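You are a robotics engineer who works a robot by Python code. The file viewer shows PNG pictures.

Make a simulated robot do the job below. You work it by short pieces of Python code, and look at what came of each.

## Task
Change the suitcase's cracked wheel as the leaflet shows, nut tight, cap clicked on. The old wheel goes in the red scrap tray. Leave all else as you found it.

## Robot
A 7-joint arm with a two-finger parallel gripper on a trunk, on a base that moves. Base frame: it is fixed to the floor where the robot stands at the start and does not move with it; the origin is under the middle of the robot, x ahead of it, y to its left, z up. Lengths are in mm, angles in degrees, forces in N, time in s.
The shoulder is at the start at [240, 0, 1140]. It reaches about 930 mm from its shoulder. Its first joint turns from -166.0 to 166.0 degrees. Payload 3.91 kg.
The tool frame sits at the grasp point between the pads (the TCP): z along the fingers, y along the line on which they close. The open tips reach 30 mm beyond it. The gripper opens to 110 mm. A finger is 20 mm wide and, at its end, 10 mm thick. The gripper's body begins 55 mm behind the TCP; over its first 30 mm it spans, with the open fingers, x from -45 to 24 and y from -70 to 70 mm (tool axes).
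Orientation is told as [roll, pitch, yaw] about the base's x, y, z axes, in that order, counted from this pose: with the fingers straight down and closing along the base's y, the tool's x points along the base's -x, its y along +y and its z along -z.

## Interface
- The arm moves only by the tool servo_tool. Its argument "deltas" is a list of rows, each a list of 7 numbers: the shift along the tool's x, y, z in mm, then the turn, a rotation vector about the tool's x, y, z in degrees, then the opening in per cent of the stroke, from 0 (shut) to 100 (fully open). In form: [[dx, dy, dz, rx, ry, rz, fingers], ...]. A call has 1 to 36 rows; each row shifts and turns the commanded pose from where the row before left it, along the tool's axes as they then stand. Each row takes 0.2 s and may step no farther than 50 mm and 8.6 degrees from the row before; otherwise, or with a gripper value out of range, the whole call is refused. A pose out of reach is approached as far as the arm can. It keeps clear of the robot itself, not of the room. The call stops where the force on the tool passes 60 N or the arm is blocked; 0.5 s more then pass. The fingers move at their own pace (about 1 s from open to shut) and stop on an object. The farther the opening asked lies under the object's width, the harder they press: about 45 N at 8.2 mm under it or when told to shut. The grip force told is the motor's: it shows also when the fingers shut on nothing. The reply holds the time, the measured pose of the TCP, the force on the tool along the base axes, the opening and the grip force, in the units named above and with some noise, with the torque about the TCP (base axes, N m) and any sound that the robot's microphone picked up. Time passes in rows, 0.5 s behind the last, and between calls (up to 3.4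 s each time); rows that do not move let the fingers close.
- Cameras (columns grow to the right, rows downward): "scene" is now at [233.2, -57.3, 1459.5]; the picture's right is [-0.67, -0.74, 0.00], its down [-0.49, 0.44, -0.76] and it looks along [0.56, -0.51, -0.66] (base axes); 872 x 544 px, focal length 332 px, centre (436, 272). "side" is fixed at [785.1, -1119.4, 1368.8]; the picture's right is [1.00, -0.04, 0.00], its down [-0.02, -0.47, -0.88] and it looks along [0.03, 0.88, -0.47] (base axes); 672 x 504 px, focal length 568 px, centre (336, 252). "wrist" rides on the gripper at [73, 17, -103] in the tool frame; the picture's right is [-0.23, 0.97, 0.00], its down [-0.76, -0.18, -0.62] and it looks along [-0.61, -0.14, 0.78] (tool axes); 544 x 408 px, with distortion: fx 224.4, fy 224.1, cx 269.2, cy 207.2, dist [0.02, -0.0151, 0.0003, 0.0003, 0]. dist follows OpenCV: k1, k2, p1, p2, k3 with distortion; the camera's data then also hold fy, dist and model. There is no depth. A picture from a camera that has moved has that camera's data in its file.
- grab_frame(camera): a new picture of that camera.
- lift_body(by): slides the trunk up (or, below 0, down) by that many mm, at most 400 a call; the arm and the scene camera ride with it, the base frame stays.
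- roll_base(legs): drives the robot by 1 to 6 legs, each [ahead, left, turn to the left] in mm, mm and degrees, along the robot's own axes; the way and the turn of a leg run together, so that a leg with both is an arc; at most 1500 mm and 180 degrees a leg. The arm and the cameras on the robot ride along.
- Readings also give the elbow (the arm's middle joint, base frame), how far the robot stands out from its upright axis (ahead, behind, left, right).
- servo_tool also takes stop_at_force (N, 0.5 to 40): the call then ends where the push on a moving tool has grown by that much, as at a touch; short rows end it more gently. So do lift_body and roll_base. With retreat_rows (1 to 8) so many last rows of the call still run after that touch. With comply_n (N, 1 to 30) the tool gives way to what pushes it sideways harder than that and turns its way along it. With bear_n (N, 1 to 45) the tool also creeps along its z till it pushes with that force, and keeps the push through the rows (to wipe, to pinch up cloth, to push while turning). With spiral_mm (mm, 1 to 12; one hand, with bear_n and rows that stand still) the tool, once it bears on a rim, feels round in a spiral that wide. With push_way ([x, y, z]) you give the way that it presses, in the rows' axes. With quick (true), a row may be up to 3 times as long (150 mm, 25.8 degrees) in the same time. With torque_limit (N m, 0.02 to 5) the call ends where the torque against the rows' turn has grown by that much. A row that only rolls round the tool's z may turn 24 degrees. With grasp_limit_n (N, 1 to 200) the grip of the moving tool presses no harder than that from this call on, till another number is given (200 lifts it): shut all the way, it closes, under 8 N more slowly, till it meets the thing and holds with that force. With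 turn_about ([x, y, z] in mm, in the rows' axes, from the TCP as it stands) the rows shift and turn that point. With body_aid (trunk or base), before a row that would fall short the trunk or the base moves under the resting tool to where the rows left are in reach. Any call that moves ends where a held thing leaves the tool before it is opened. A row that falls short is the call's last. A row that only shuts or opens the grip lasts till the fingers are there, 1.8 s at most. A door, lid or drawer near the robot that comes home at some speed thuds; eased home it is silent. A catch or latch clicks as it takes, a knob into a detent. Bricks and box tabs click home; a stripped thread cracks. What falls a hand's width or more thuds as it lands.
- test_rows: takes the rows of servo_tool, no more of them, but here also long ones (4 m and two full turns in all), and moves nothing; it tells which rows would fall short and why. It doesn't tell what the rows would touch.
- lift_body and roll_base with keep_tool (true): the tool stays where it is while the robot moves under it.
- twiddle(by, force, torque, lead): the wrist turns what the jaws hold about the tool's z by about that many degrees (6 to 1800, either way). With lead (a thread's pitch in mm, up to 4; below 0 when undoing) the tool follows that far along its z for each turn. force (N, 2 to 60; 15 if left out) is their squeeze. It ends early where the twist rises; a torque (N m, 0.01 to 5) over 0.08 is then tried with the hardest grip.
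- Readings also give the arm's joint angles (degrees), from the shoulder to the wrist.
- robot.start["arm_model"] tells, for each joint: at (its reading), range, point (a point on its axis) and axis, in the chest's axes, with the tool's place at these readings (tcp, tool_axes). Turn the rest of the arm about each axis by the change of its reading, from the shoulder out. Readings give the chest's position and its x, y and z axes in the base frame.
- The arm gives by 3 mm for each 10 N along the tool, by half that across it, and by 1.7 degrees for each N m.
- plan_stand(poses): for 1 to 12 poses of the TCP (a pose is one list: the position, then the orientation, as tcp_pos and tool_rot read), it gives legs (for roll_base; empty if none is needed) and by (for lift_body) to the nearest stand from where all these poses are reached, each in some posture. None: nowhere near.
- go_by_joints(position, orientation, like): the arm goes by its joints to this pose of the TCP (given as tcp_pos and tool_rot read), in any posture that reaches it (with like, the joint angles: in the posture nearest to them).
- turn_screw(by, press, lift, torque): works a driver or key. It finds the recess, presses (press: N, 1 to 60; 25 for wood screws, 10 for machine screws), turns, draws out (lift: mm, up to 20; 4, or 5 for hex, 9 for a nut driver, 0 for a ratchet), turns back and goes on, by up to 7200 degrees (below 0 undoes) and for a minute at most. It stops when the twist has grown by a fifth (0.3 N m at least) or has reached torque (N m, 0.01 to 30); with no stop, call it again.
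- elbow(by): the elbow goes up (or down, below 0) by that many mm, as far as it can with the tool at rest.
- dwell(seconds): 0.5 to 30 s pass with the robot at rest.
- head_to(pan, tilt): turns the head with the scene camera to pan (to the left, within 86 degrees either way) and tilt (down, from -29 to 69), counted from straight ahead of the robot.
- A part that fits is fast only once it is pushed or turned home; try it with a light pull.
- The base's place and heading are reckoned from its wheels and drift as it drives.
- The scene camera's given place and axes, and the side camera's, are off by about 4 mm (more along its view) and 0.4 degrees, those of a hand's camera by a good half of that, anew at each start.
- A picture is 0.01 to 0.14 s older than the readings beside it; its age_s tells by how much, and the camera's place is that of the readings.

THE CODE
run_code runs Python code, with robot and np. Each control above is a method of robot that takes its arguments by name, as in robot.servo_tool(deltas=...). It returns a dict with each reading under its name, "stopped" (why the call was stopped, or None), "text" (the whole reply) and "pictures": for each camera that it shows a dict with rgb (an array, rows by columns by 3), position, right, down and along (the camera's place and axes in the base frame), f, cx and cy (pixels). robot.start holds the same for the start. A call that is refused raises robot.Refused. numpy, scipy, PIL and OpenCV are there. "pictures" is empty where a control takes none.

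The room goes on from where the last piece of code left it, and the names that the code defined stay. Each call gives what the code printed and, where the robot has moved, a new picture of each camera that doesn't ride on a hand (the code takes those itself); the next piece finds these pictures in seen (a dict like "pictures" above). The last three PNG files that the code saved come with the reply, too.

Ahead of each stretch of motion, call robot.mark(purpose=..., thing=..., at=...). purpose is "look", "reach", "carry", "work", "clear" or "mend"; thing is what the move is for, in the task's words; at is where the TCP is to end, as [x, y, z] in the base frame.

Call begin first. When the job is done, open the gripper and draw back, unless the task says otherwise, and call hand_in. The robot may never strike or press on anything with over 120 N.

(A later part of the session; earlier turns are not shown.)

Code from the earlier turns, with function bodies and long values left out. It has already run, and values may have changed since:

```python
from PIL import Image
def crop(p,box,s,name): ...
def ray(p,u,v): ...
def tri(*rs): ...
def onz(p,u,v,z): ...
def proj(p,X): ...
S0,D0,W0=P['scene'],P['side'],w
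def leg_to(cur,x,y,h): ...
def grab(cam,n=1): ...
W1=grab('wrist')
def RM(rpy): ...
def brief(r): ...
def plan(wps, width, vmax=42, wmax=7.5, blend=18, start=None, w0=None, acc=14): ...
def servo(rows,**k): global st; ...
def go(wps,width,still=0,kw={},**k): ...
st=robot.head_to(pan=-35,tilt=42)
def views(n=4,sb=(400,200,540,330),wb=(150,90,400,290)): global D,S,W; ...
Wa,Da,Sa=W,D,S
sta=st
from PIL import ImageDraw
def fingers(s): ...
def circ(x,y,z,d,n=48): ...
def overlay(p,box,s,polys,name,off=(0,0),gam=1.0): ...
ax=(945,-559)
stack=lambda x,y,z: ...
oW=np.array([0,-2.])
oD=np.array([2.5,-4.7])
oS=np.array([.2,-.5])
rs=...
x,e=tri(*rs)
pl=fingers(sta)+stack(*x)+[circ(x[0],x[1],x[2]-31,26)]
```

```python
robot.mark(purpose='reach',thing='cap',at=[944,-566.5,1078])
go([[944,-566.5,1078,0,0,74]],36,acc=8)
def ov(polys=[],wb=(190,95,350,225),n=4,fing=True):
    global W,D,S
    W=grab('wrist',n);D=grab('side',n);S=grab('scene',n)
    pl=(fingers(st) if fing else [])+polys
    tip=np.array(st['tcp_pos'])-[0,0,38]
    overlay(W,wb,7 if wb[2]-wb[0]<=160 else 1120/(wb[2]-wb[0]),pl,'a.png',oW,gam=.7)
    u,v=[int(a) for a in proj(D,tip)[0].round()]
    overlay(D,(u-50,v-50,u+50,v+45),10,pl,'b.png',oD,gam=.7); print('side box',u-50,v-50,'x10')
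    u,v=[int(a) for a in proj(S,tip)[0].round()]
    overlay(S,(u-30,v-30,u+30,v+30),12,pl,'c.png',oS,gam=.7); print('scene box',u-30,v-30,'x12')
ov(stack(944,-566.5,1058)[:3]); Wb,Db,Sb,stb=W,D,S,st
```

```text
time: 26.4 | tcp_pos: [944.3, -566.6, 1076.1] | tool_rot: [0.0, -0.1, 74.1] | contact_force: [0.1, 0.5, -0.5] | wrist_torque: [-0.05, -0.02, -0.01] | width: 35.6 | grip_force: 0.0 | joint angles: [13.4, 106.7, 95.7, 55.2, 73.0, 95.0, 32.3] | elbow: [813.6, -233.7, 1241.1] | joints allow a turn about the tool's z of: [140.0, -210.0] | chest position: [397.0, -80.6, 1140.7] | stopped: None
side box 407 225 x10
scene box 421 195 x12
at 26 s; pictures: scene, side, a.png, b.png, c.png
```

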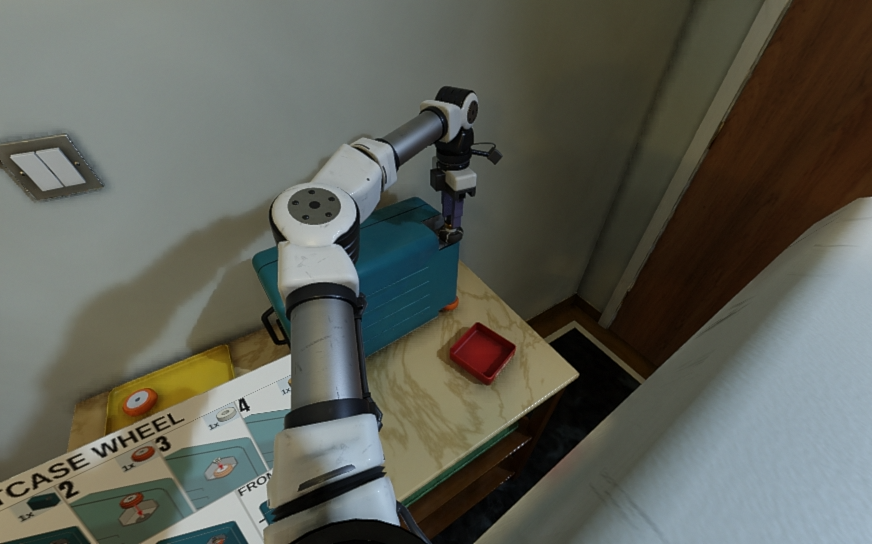

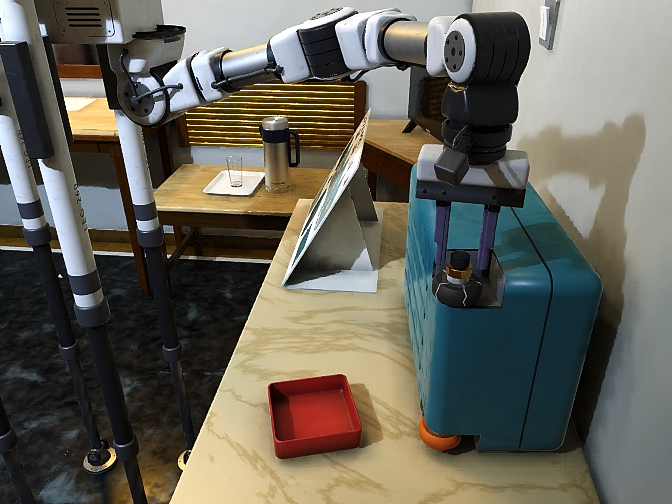

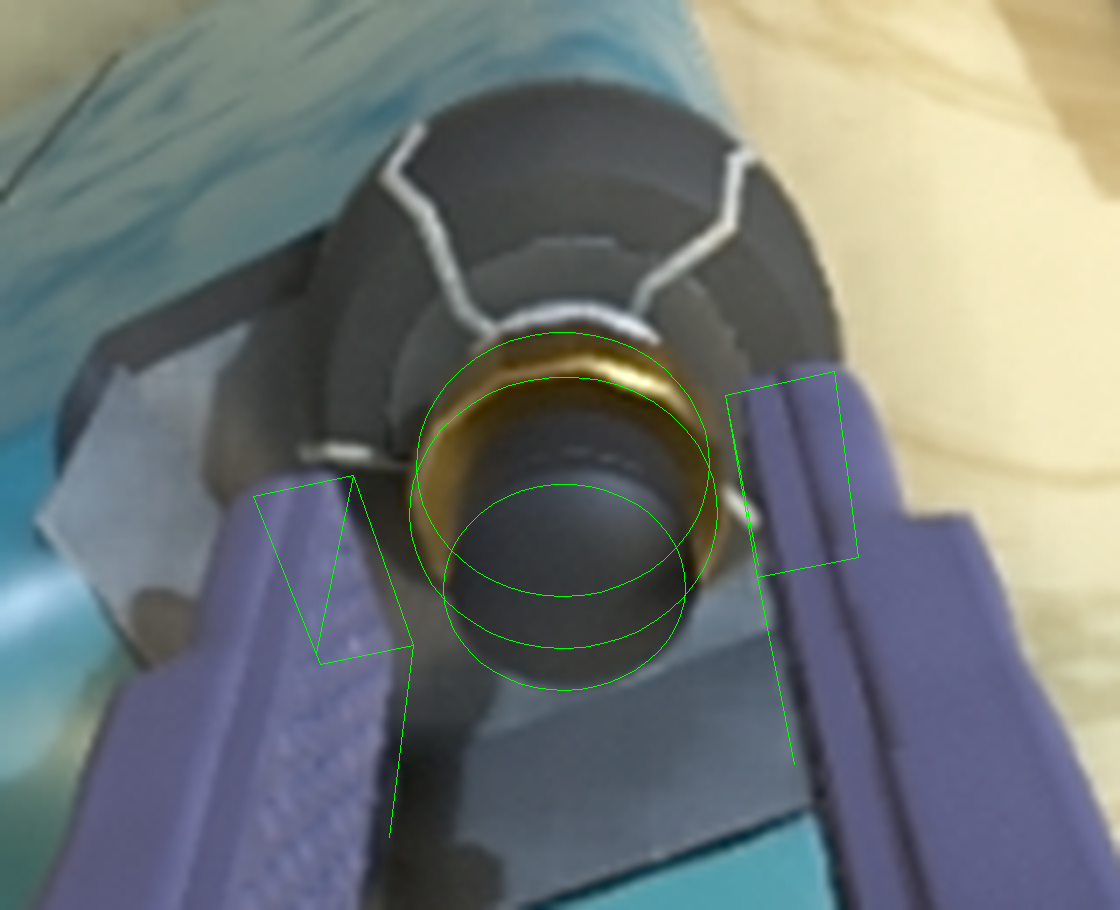

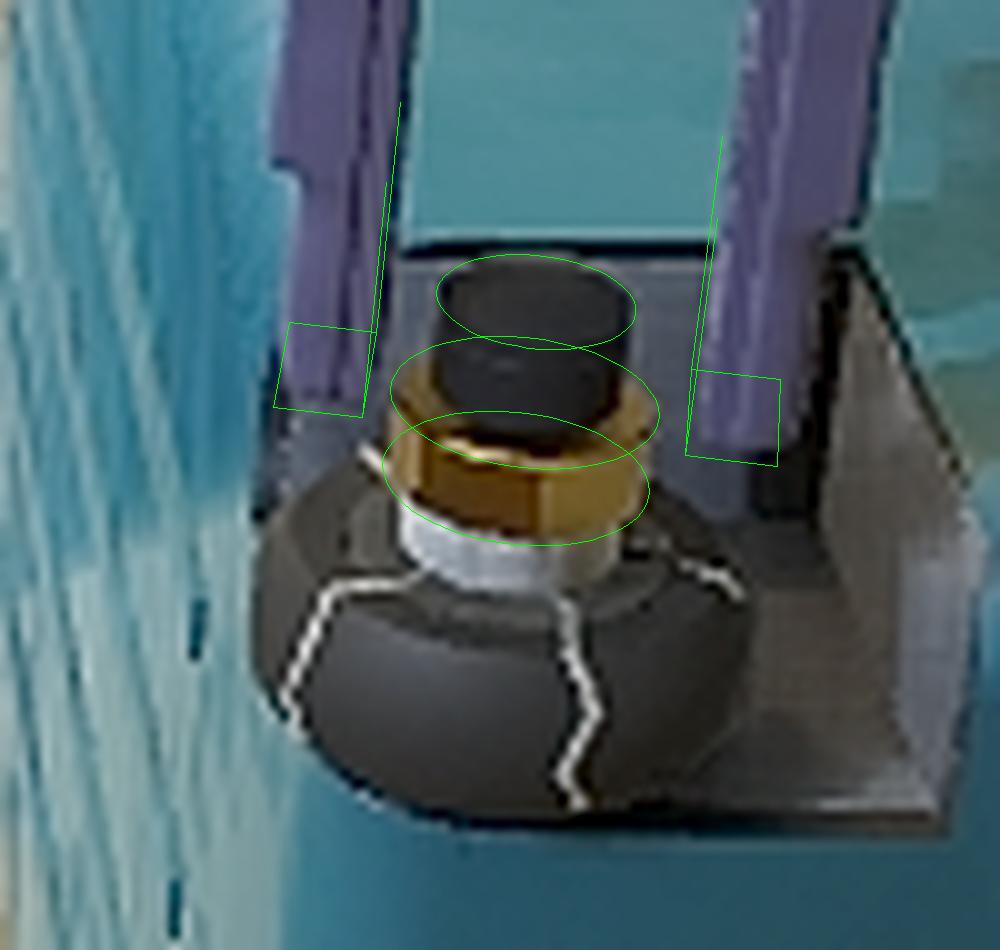

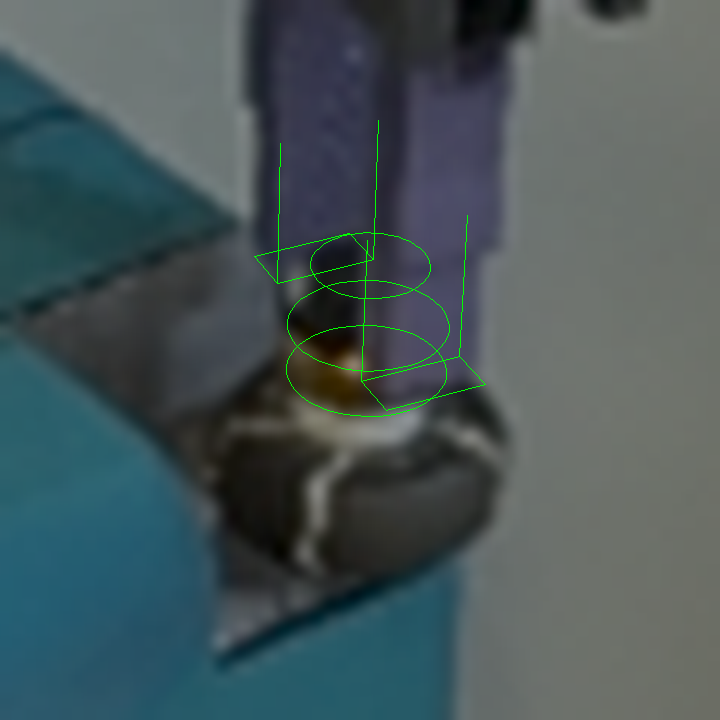

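```python
def hold(w,n=1): return [[0,0,0,0,0,0,w/1.1]]*n
servo([[0,.9,-1.2,0,0,0,26/1.1]]+hold(0,4),grasp_limit_n=40)
st_capgrip=st
Wcap0=grab('wrist',3)
robot.mark(purpose='work',thing='cap',at=[943.5,-566.4,1088])
servo([[0,0,-2.5,0,0,0,0]]*4+hold(0,2),stop_at_force=30)
ov()
```

```text
time: 28.1 | tcp_pos: [944.1, -567.8, 1079.4] | tool_rot: [0.0, -0.1, 74.2] | contact_force: [-2.6, 2.8, 0.6] | mean force: [-2.49, 2.56, 0.07] | wrist_torque: [0.03, -0.06, -0.01] | width: 20.7 | grip_force: 38.3 | joint angles: [13.3, 106.8, 95.7, 55.4, 73.0, 95.1, 31.9] | elbow: [815.6, -234.4, 1242.0] | joints allow a turn about the tool's z of: [140.0, -210.0] | chest position: [396.6, -80.2, 1140.5] | stopped: None
time: 29.5 | tcp_pos: [945.4, -566.9, 1090.3] | tool_rot: [0.0, -0.1, 74.2] | contact_force: [-0.5, -0.4, 0.4] | mean force: [-0.33, -0.05, 0.05] | wrist_torque: [-0.05, 0.0, -0.04] | width: 20.7 | grip_force: 37.8 | joint angles: [13.9, 107.5, 95.4, 53.9, 72.7, 96.1, 32.6] | elbow: [809.0, -236.3, 1247.4] | joints allow a turn about the tool's z of: [140.0, -210.0] | chest position: [396.8, -80.3, 1140.5] | heard: pop | stopped: None
side box 409 214 x10
scene box 421 189 x12
at 30 s; pictures: scene, side, a.png, b.png, c.png
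```

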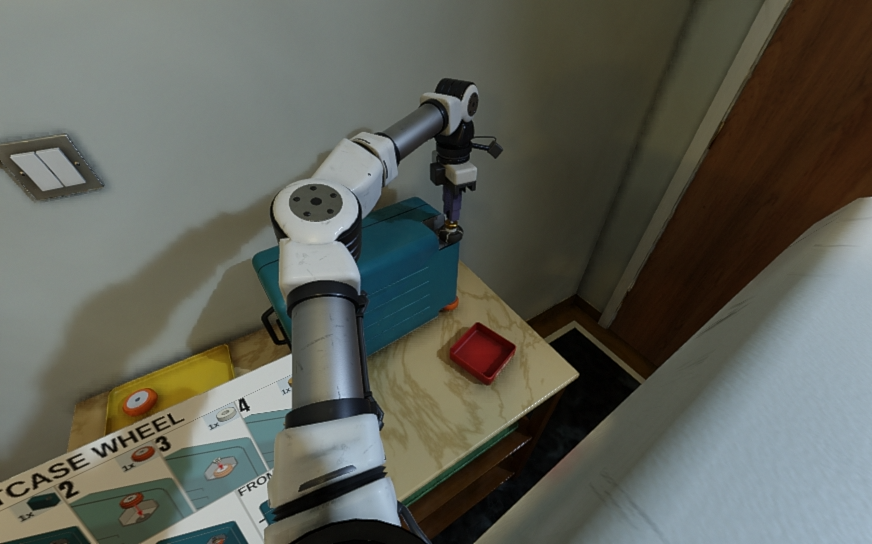

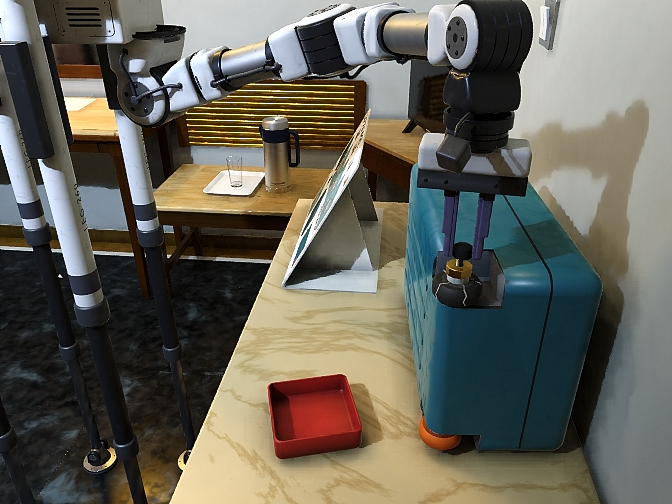

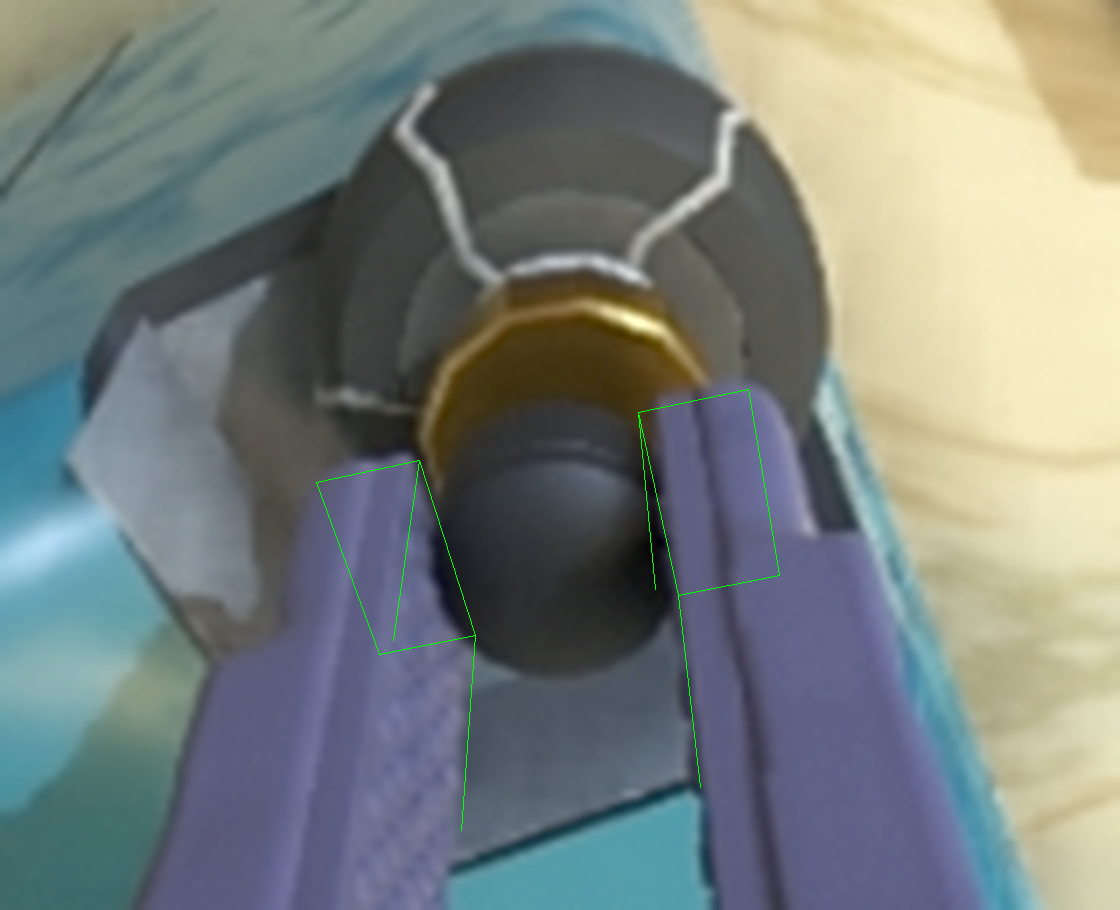

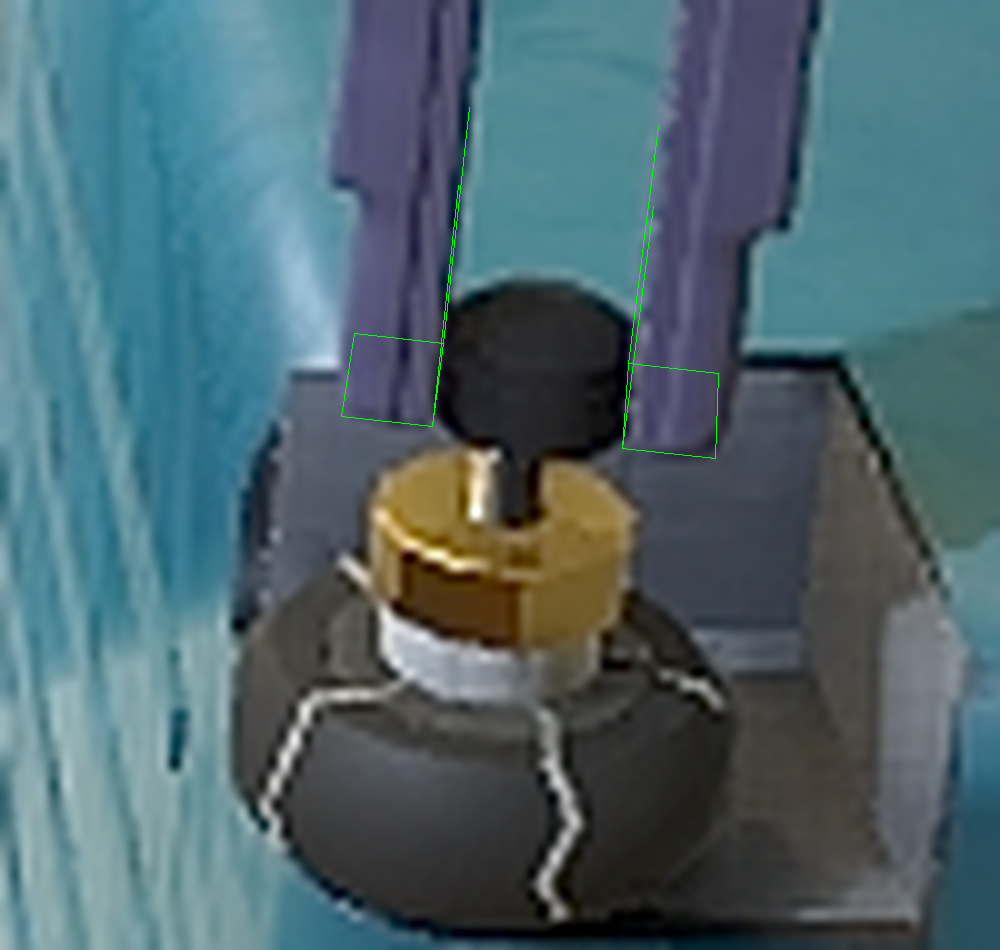

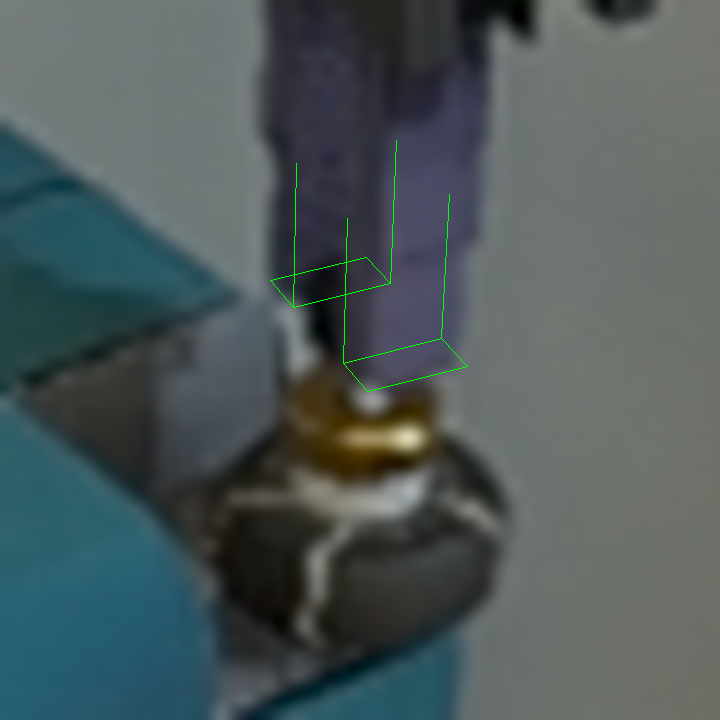

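```python
Wcap1=W
def rW(p,u,v): return ray(p,u-oW[0],v-oW[1])
def rD(p,u,v): return ray(p,u-oD[0],v-oD[1])
def rS(p,u,v): return ray(p,u-oS[0],v-oS[1])
def atz(r,z): o,d=r; return (o+d*(z-o[2])/d[2]).round(1)
x,e=tri(rW(Wa,150+405/4.4,90+490/4.4),rD(Da,400+745/8,200+395/8),rS(Sa,400+190/9,165+515/9));print(x,e)
for n,uv in dict(seam_far=(482,161),seam_near=(545,262),left_far=(420,164),left_near=(440,248),right_far=(512,163)).items(): print(n,atz(rD(D0,*uv),x[2]))
print(atz(rW(Wa,150+690/4.4,90+378/4.4),x[2]),atz(rW(Wa,150+218/4.4,90+228/4.4),x[2]))
```

```text
[ 996.5 -519.9 1039. ] [1.0, 0.0, 1.0]
seam_far [1065.4 -206.7 1039. ]
seam_near [1048.4 -552.9 1039. ]
left_far [ 957.3 -217.3 1039. ]
left_near [ 932.6 -514.  1039. ]
right_far [1113.4 -218.5 1039. ]
[ 929.  -514.7 1039. ] [ 993.6 -588.5 1039. ]
at 30 s; pictures: none, as the robot has not moved
```

```python
robot.mark(purpose='carry',thing='cap',at=[1010,-340,1072])
go([[945,-566.5,1112,0,0,74],[1010,-340,1106,0,0,74],[1010,-340,1078,0,0,74]],0,blend=9,acc=10)
servo([[0,0,1.2,0,0,0,0]]*9,stop_at_force=2.5)
ov(); st_capset=st; Wcapset=W
```

```text
time: 32.1 | tcp_pos: [1009.1, -337.4, 1075.5] | tool_rot: [0.2, 0.4, 74.2] | contact_force: [-0.2, -0.9, 0.3] | wrist_torque: [-0.03, 0.0, 0.02] | width: 20.7 | grip_force: 38.1 | joint angles: [-22.4, 108.0, 89.6, 82.8, 71.8, 92.5, 39.6] | elbow: [833.0, -22.9, 1250.0] | joints allow a turn about the tool's z of: [130.0, -220.0] | chest position: [396.7, -80.3, 1140.5] | stopped: None
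time: 33.7 | tcp_pos: [1010.4, -339.0, 1071.7] | tool_rot: [0.2, 0.5, 74.1] | contact_force: [0.4, 1.3, 1.0] | wrist_torque: [-0.01, 0.02, -0.01] | width: 20.7 | grip_force: 38.3 | joint angles: [-22.2, 107.8, 89.8, 82.6, 72.0, 92.3, 39.7] | elbow: [836.0, -22.1, 1249.9] | joints allow a turn about the tool's z of: [130.0, -220.0] | chest position: [396.7, -80.3, 1140.4] | stopped in row 5: the force on the tool changed by as much as was asked; the commanded pose now lies on the row's line, as far along as the tool got | stopped: stopped in row 5: the force on the tool changed by as much as was asked; the commanded pose now lies on the row's line, as far along as the tool got
side box 416 150 x10
scene box 316 224 x12
at 34 s; pictures: scene, side, a.png, b.png, c.png
```

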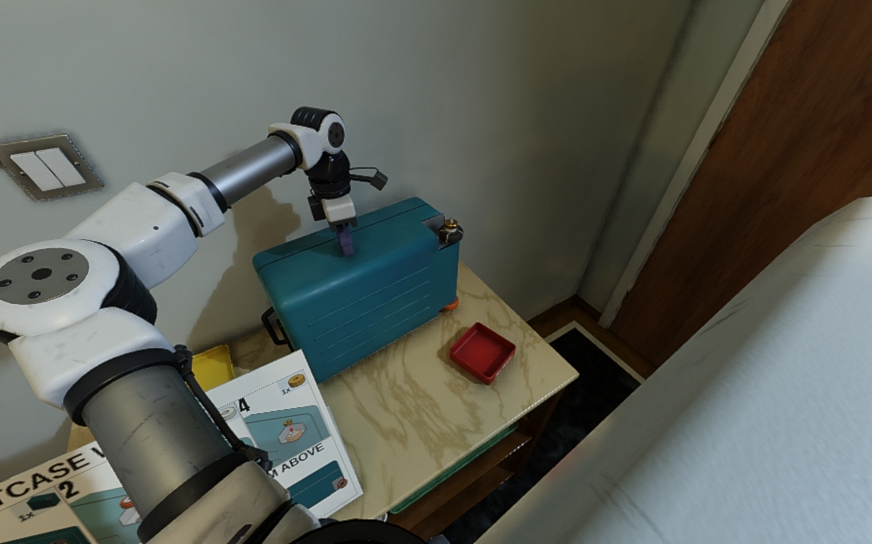

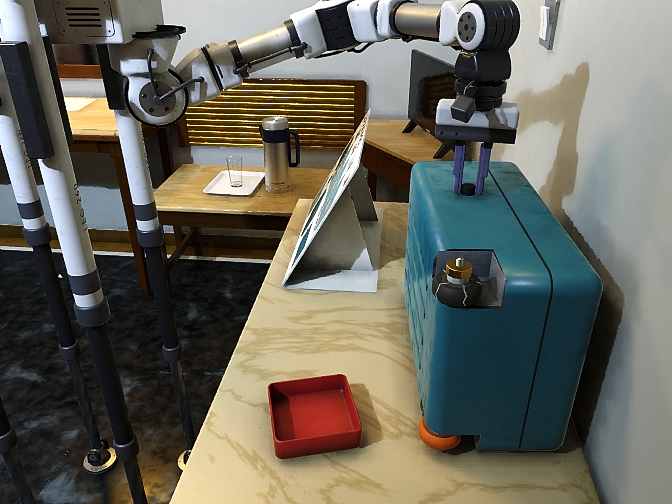

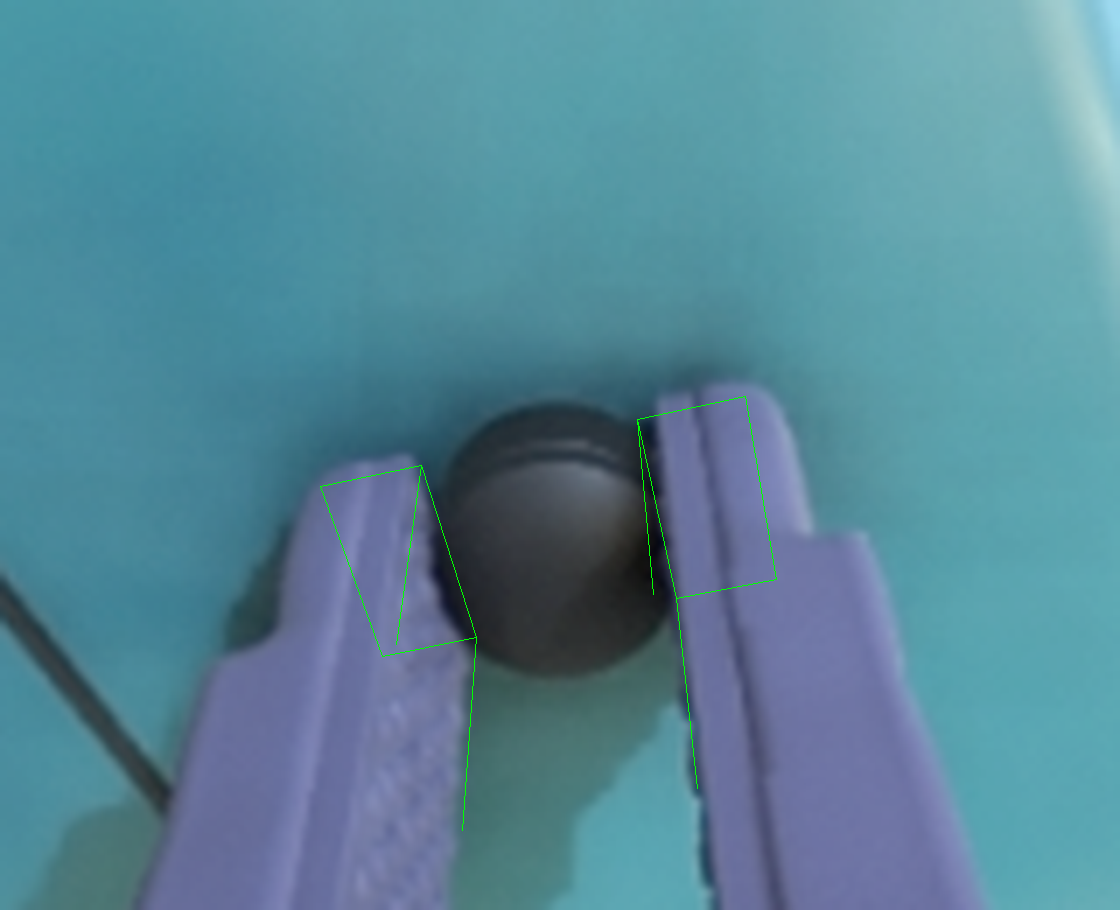

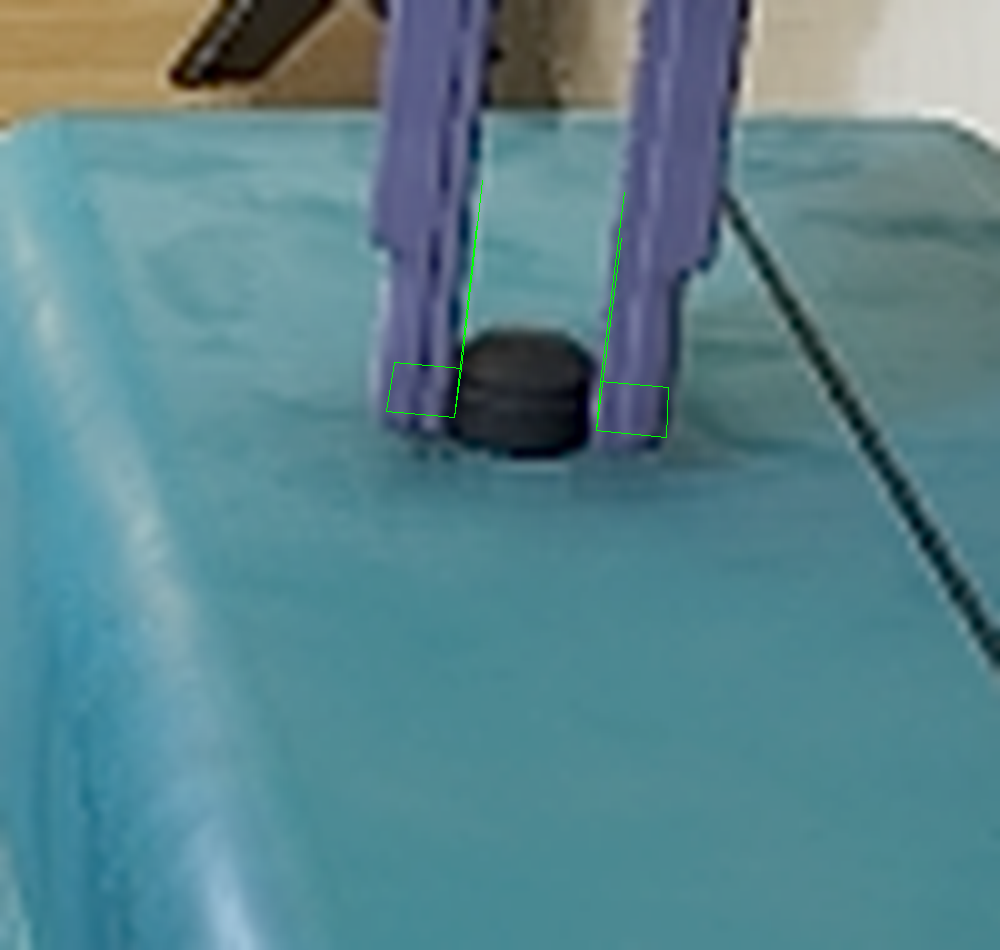

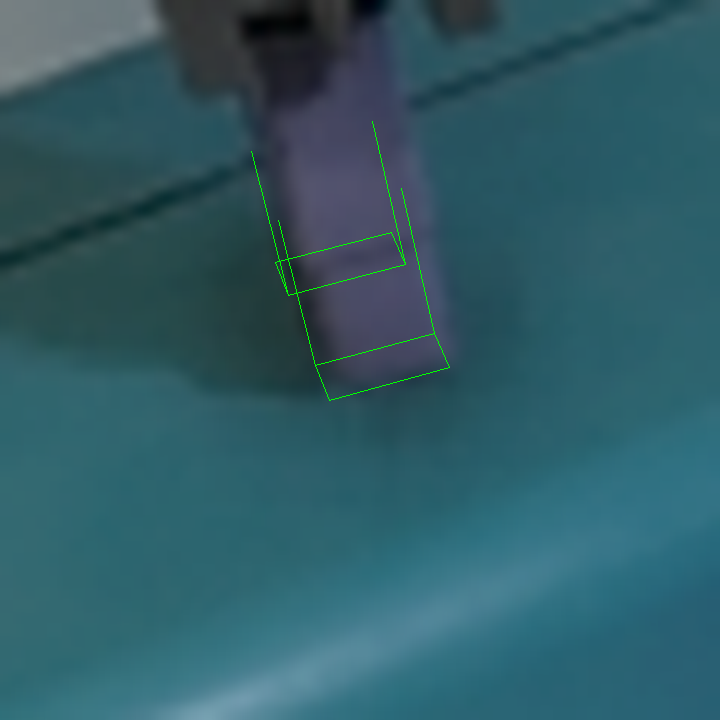

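```python
print([list(robot.grab_frame(camera='wrist')['pictures']['wrist']['position']) for i in range(3)])
YAW=74.
def mv(wps,width,still=0,kw={},pos=None,pre=[],**k):
    # wps: [x,y,z] or [x,y,z,yaw]; keeps the commanded orientation
    global YAW
    s=list(st['tcp_pos'] if pos is None else pos)+[0,0,YAW]; y=YAW; Q=[]
    for q in wps:
        if len(q)>3: y=q[3]
        Q.append(list(q[:3])+[0,0,y])
    rows=pre+plan(Q,width,start=s,**k)+hold(min(width,110),still)
    r=servo(rows,**kw); YAW=y; return r
robot.mark(purpose='clear',thing='cap',at=[1010,-339,1072])
servo(hold(40,2))
Wcapfree=grab('wrist',3); st_capfree=st
robot.mark(purpose='reach',thing='nut',at=[944,-567,1067])
mv([[1010,-339,1108],[944,-567,1108],[944,-567,1090]],46,blend=9,acc=10)
ov(stack(944,-567,1058)[1:3]+[circ(944,-567,1055,8)]);Wc,Dc,Sc,stc=W,D,S,st
```

```text
[[np.float64(973.4), np.float64(-405.8), np.float64(1175.9)], [np.float64(973.4), np.float64(-405.8), np.float64(1175.9)], [np.float64(973.4), np.float64(-405.8), np.float64(1175.9)]]
time: 34.6 | tcp_pos: [1010.4, -339.0, 1071.7] | tool_rot: [0.2, 0.5, 74.1] | contact_force: [0.4, 0.2, 0.7] | mean force: [-0.1, -0.04, 0.14] | wrist_torque: [-0.01, -0.01, -0.03] | width: 39.7 | grip_force: 0.0 | joint angles: [-22.2, 107.8, 89.8, 82.7, 72.0, 92.3, 39.7] | elbow: [836.0, -22.1, 1249.9] | joints allow a turn about the tool's z of: [130.0, -220.0] | chest position: [396.8, -80.3, 1140.5] | stopped: None
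time: 37.1 | tcp_pos: [944.5, -568.6, 1091.1] | tool_rot: [0.2, 0.3, 74.2] | contact_force: [0.6, 0.1, 0.1] | wrist_torque: [-0.02, 0.01, -0.01] | width: 45.7 | grip_force: 0.0 | joint angles: [13.7, 107.3, 94.4, 54.3, 73.1, 96.4, 32.2] | elbow: [809.7, -233.1, 1245.7] | joints allow a turn about the tool's z of: [140.0, -210.0] | chest position: [396.7, -80.3, 1140.5] | stopped: None
side box 409 215 x10
scene box 422 189 x12
at 37 s; pictures: scene, side, a.png, b.png, c.png
```

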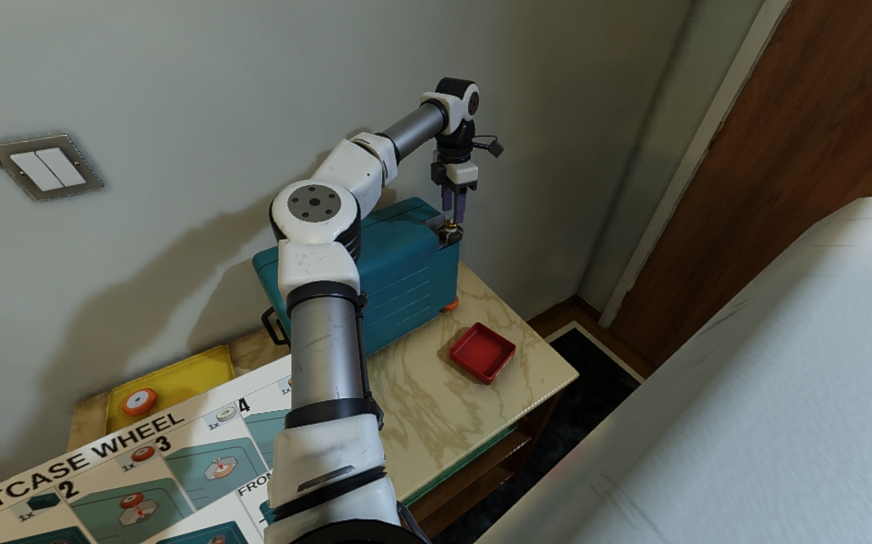

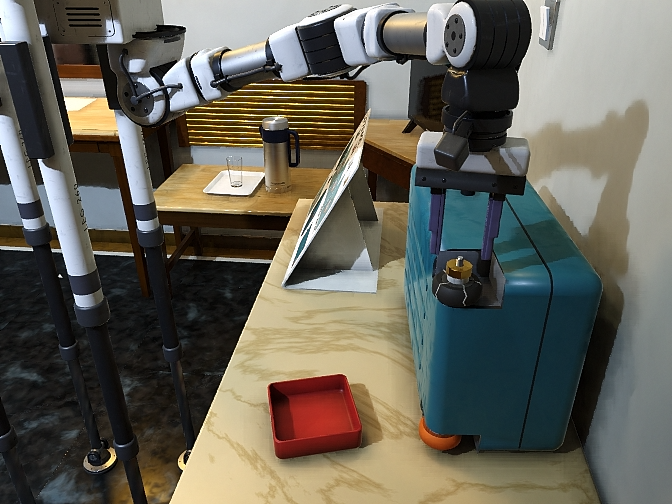

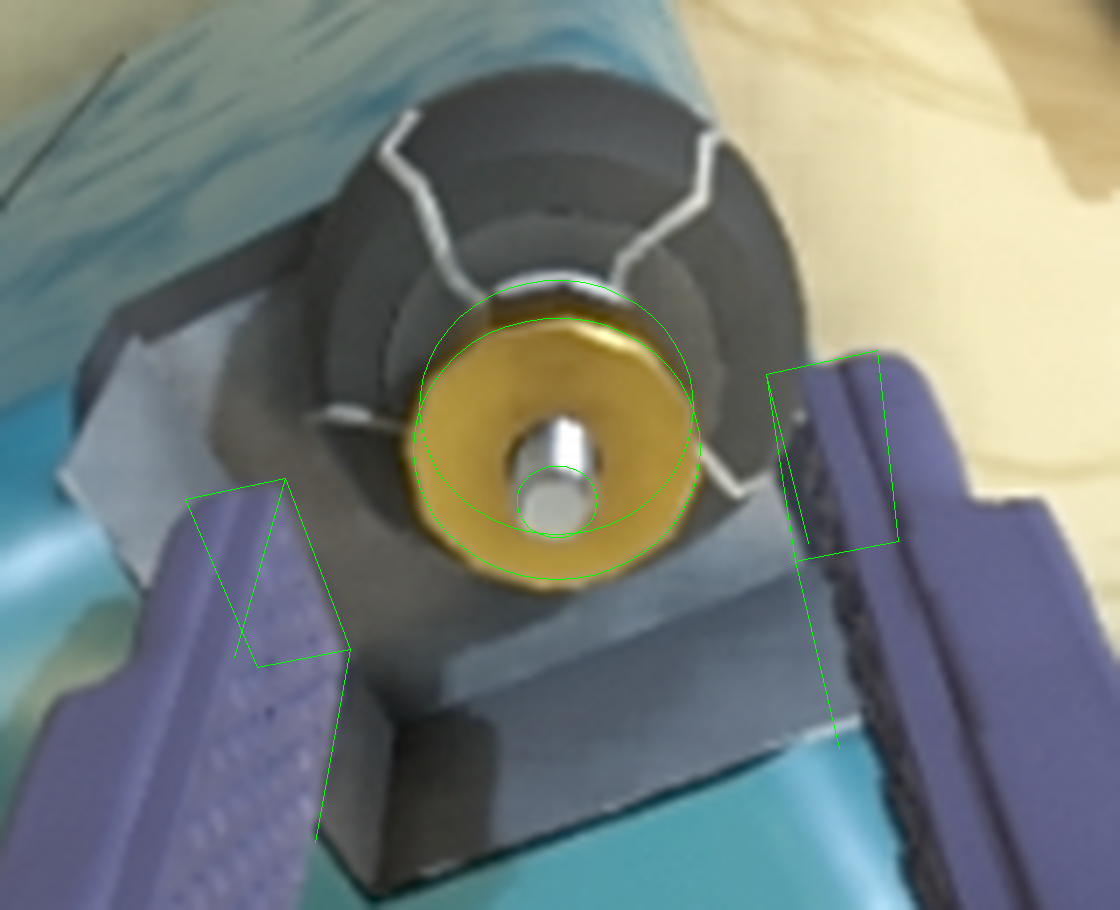

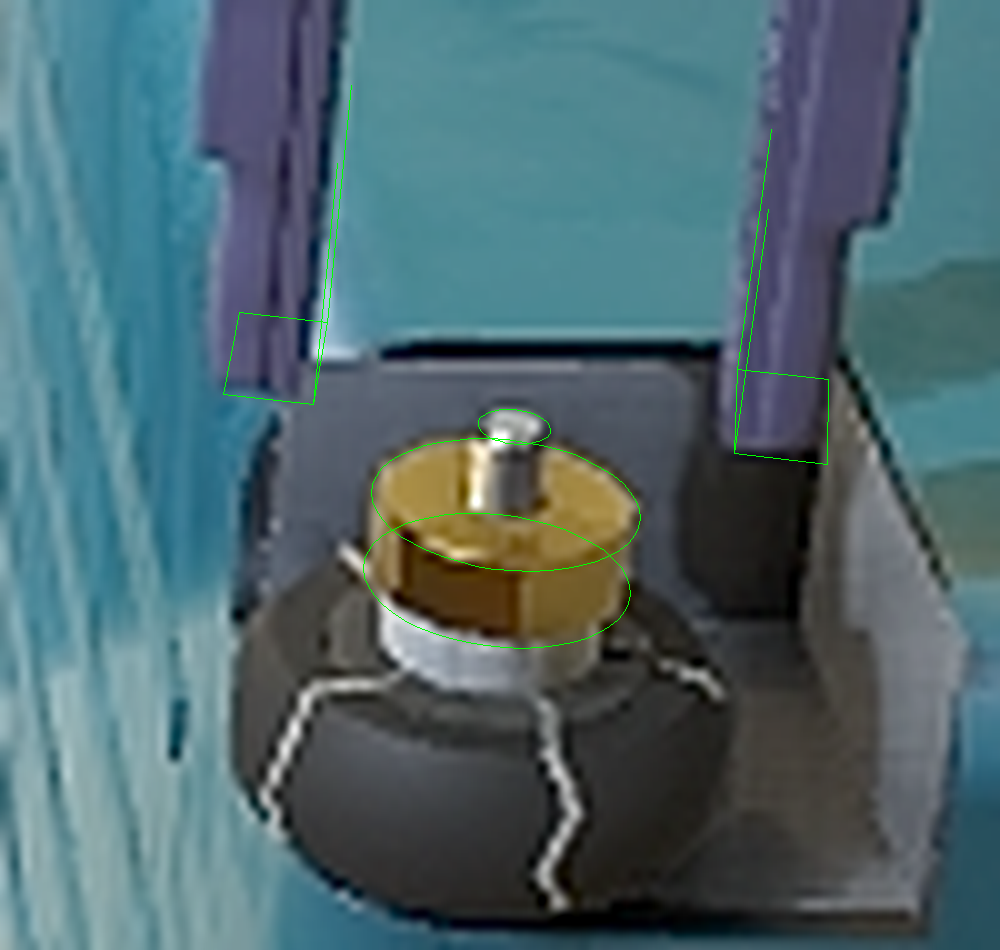

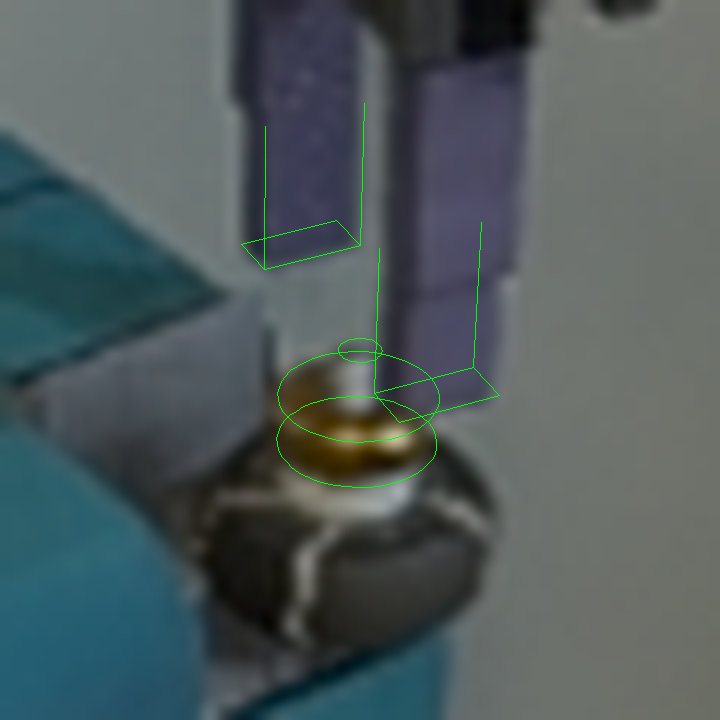

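```python
TC=dict(position=np.array([73,17,-103.]),right=np.array([-0.2275,0.9738,0]),down=np.array([-0.7614,-0.1778,-0.6234]),along=np.array([-0.6071,-0.142,0.7819]),f=224.4,fy=224.1,cx=269.2,cy=207.2,dist=W0['dist'])
def tc(p): return {**TC,'rgb':p['rgb']}
def tfing(wd):
    h=wd/2
    return [np.array([[10,g*h,-30],[10,g*h,30],[-10,g*h,30],[-10,g*h,-30]]) for g in (1,-1)]
def tile(items,name,cols=2):
    ims=[]
    for p,box,s,pl in items:
        overlay(p,box,s,pl,'/tmp/t.png',gam=.7); ims.append(Image.open('/tmp/t.png').copy())
    w_=max(i.width for i in ims);h_=max(i.height for i in ims)
    o=Image.new('RGB',(w_*cols,h_*((len(ims)+cols-1)//cols)))
    for k,i in enumerate(ims): o.paste(i,((k%cols)*w_,(k//cols)*h_))
    o.save(name)
tile([(tc(W0),(150,165,210,265),10,tfing(110.2)),(tc(W1),(345,125,405,225),10,tfing(110.2))],'a.png')
tile([(tc(Wcapfree),(195,150,255,250),10,tfing(39.7)),(tc(Wcapfree),(285,135,345,235),10,tfing(39.7))],'b.png')
```

```text
at 37 s; pictures: a.png, t.png, b.png
```

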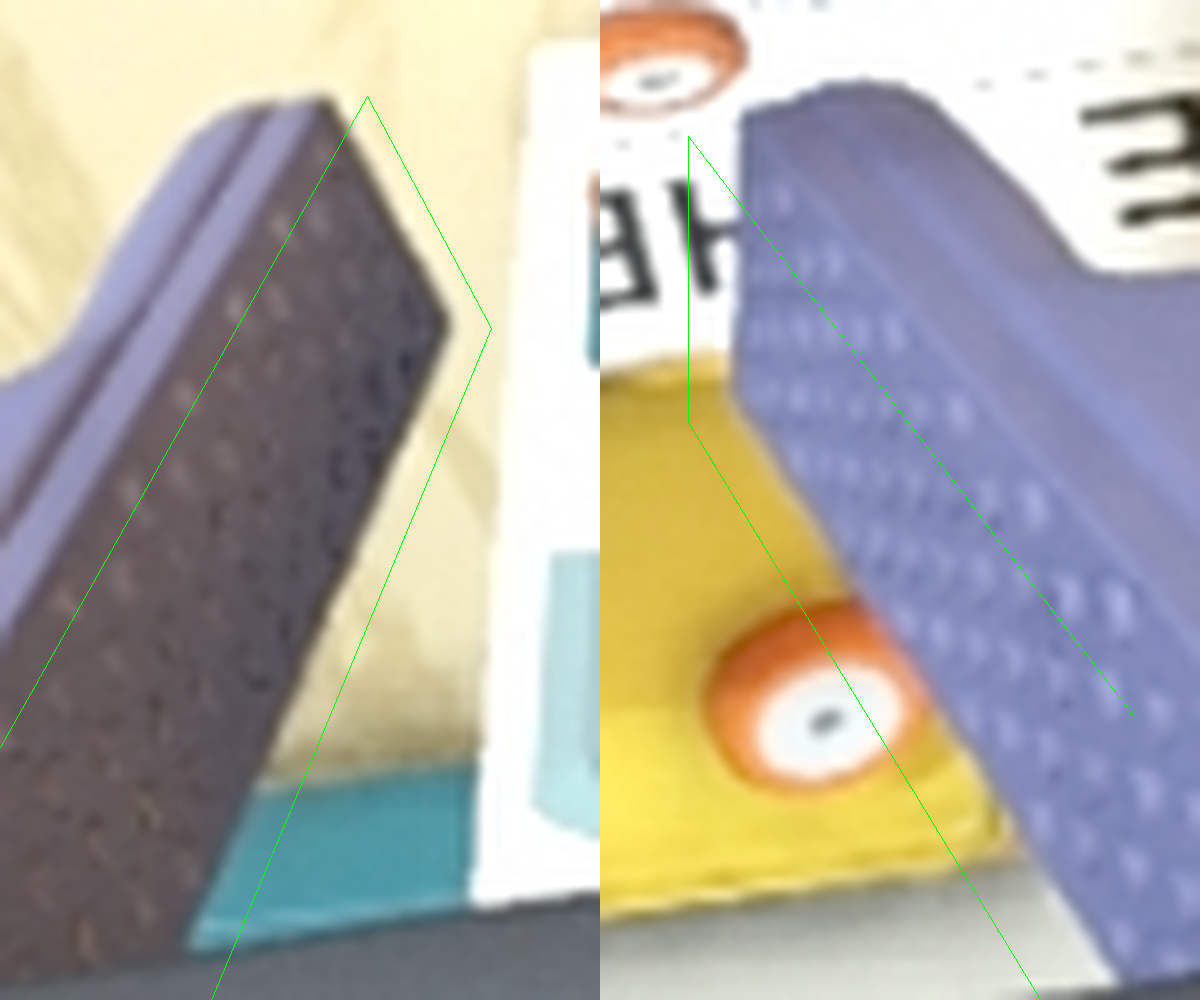

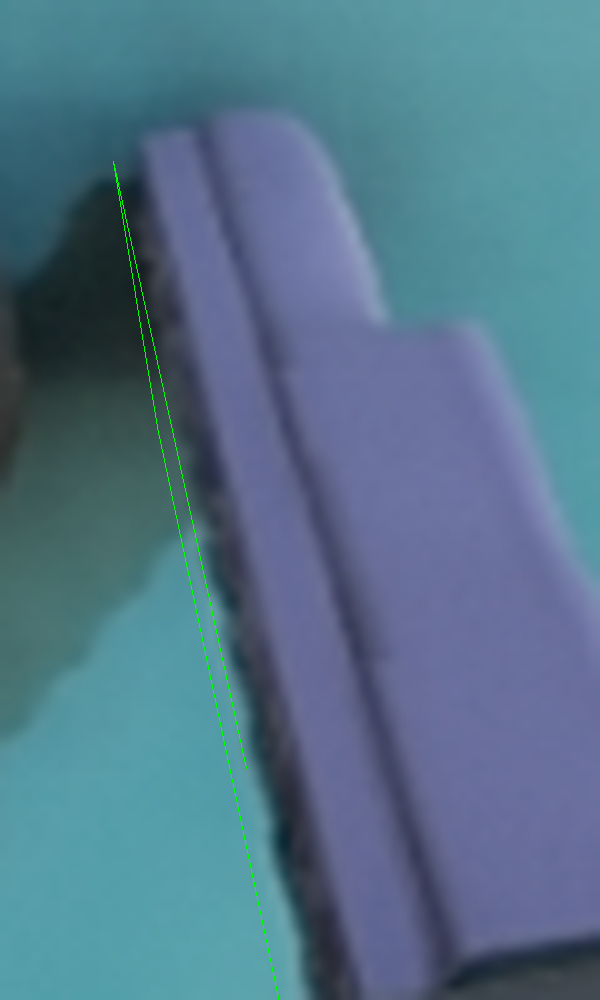

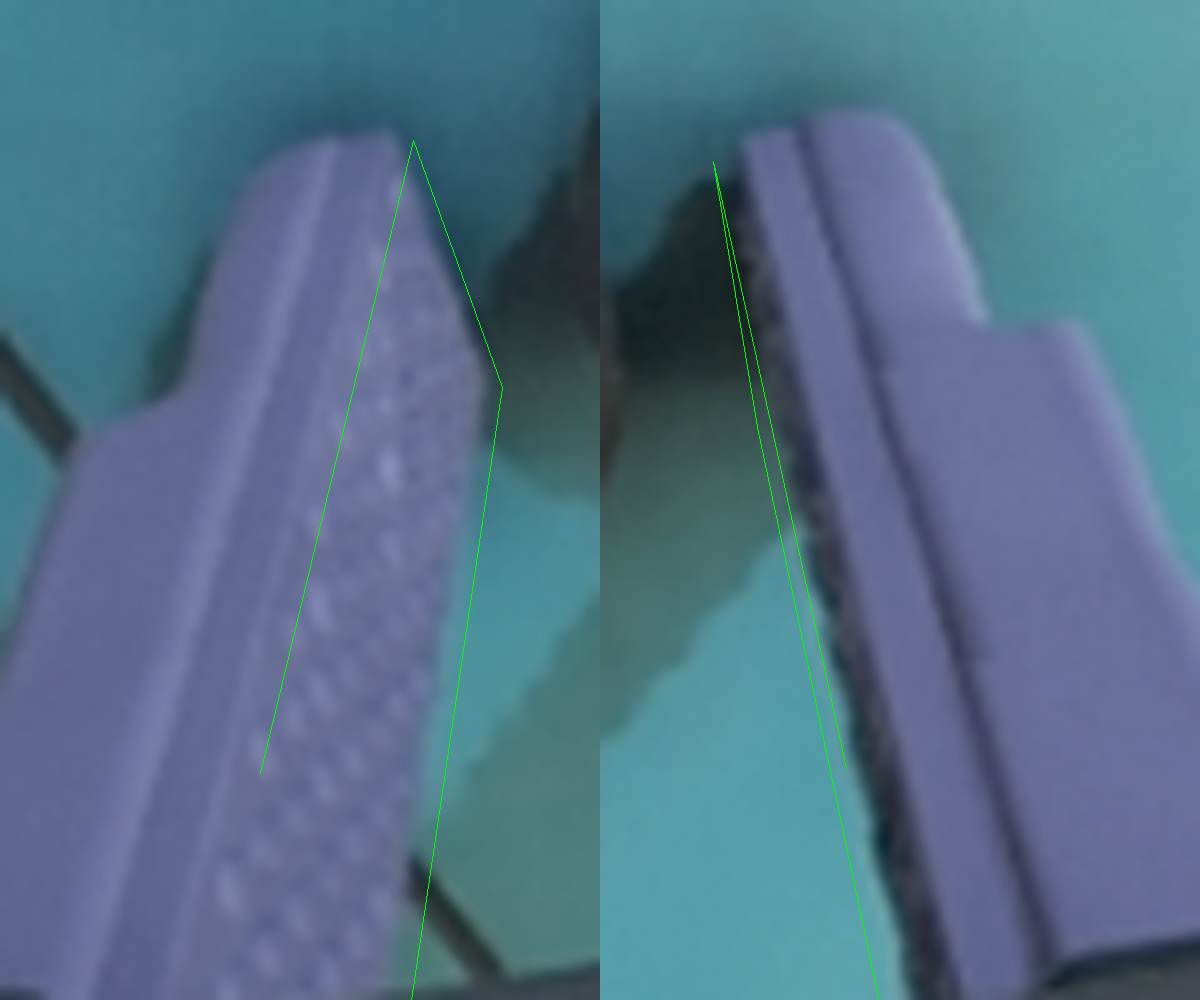

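```python
from scipy.optimize import least_squares
obs=[(1,-1,110.2,150+33.0,165+9.6),(-1,-1,110.2,150+45.2,165+32.4),(1,1,110.2,345+14.0,125+11.4),(-1,1,110.2,345+13.4,125+40.0),
     (1,-1,39.7,195+39.5,150+13.0),(-1,-1,39.7,195+48.8,150+37.5),(1,1,39.7,285+14.2,135+13.8)]
lines=[(-1,-1,110.2,150+18.8,165+94.5),(-1,1,110.2,345+52.0,125+98.0),(-1,-1,39.7,195+38.8,150+100),(-1,1,39.7,285+30.5,135+100),(1,-1,110.2,150,165+64.0),(1,1,39.7,285+36.2,135+100)]
def res(q):
    c={**TC,'position':q[:3]};o=[]
    for sx,sy,wd,u,v in obs: o+=list(proj(c,[sx*q[4],sy*(wd/2+q[3]),30])[0]-[u,v])
    for sx,sy,wd,u,v in lines:
        a,b=proj(c,[[sx*q[4],sy*(wd/2+q[3]),30],[sx*q[4],sy*(wd/2+q[3]),-40]]);d=(b-a)/np.linalg.norm(b-a);e=np.array([u,v])-a
        o.append(d[0]*e[1]-d[1]*e[0])
    return o
f=least_squares(res,[73,17,-103,.5,10]);print(f.x.round(2),np.round(f.fun,1))
TC['position']=f.x[:3]
def fitcirc(pts,d=None,z=None,x0=(0,0,40)):
    def g(q):
        zz=z if z is not None else q[2]; dd=d if z is None else q[2]
        return [np.linalg.norm((lambda o,v:(o+v*(zz-o[2])/v[2]))(*ray(TC,u,v))[:2]-q[:2])-dd/2 for u,v in pts]
    f=least_squares(g,x0,loss='soft_l1',f_scale=.3);return f.x.round(2),np.std(f.fun).round(2)
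overlay(tc(Wc),(235,125,305,195),15,[circ(-1.4,.7,46,30),circ(-1.4,.7,36,7)],'a.png')
overlay(tc(Wcap0),(235,135,305,205),15,[circ(0,0,33,30),circ(0,0,20.5,22),circ(0,0,33,22)],'b.png',gam=.6)
```

```text
[ 69.46  15.98 -98.21   0.63   9.64] [ 0.  -0.5  0.5 -0.   0.3 -0.4  0.3  0.   0.   0.1 -0.2  0.4 -0.3  0.3
 -0.3 -0.1 -0.2  1.3  0.4 -1.1]
at 37 s; pictures: a.png, b.png
```

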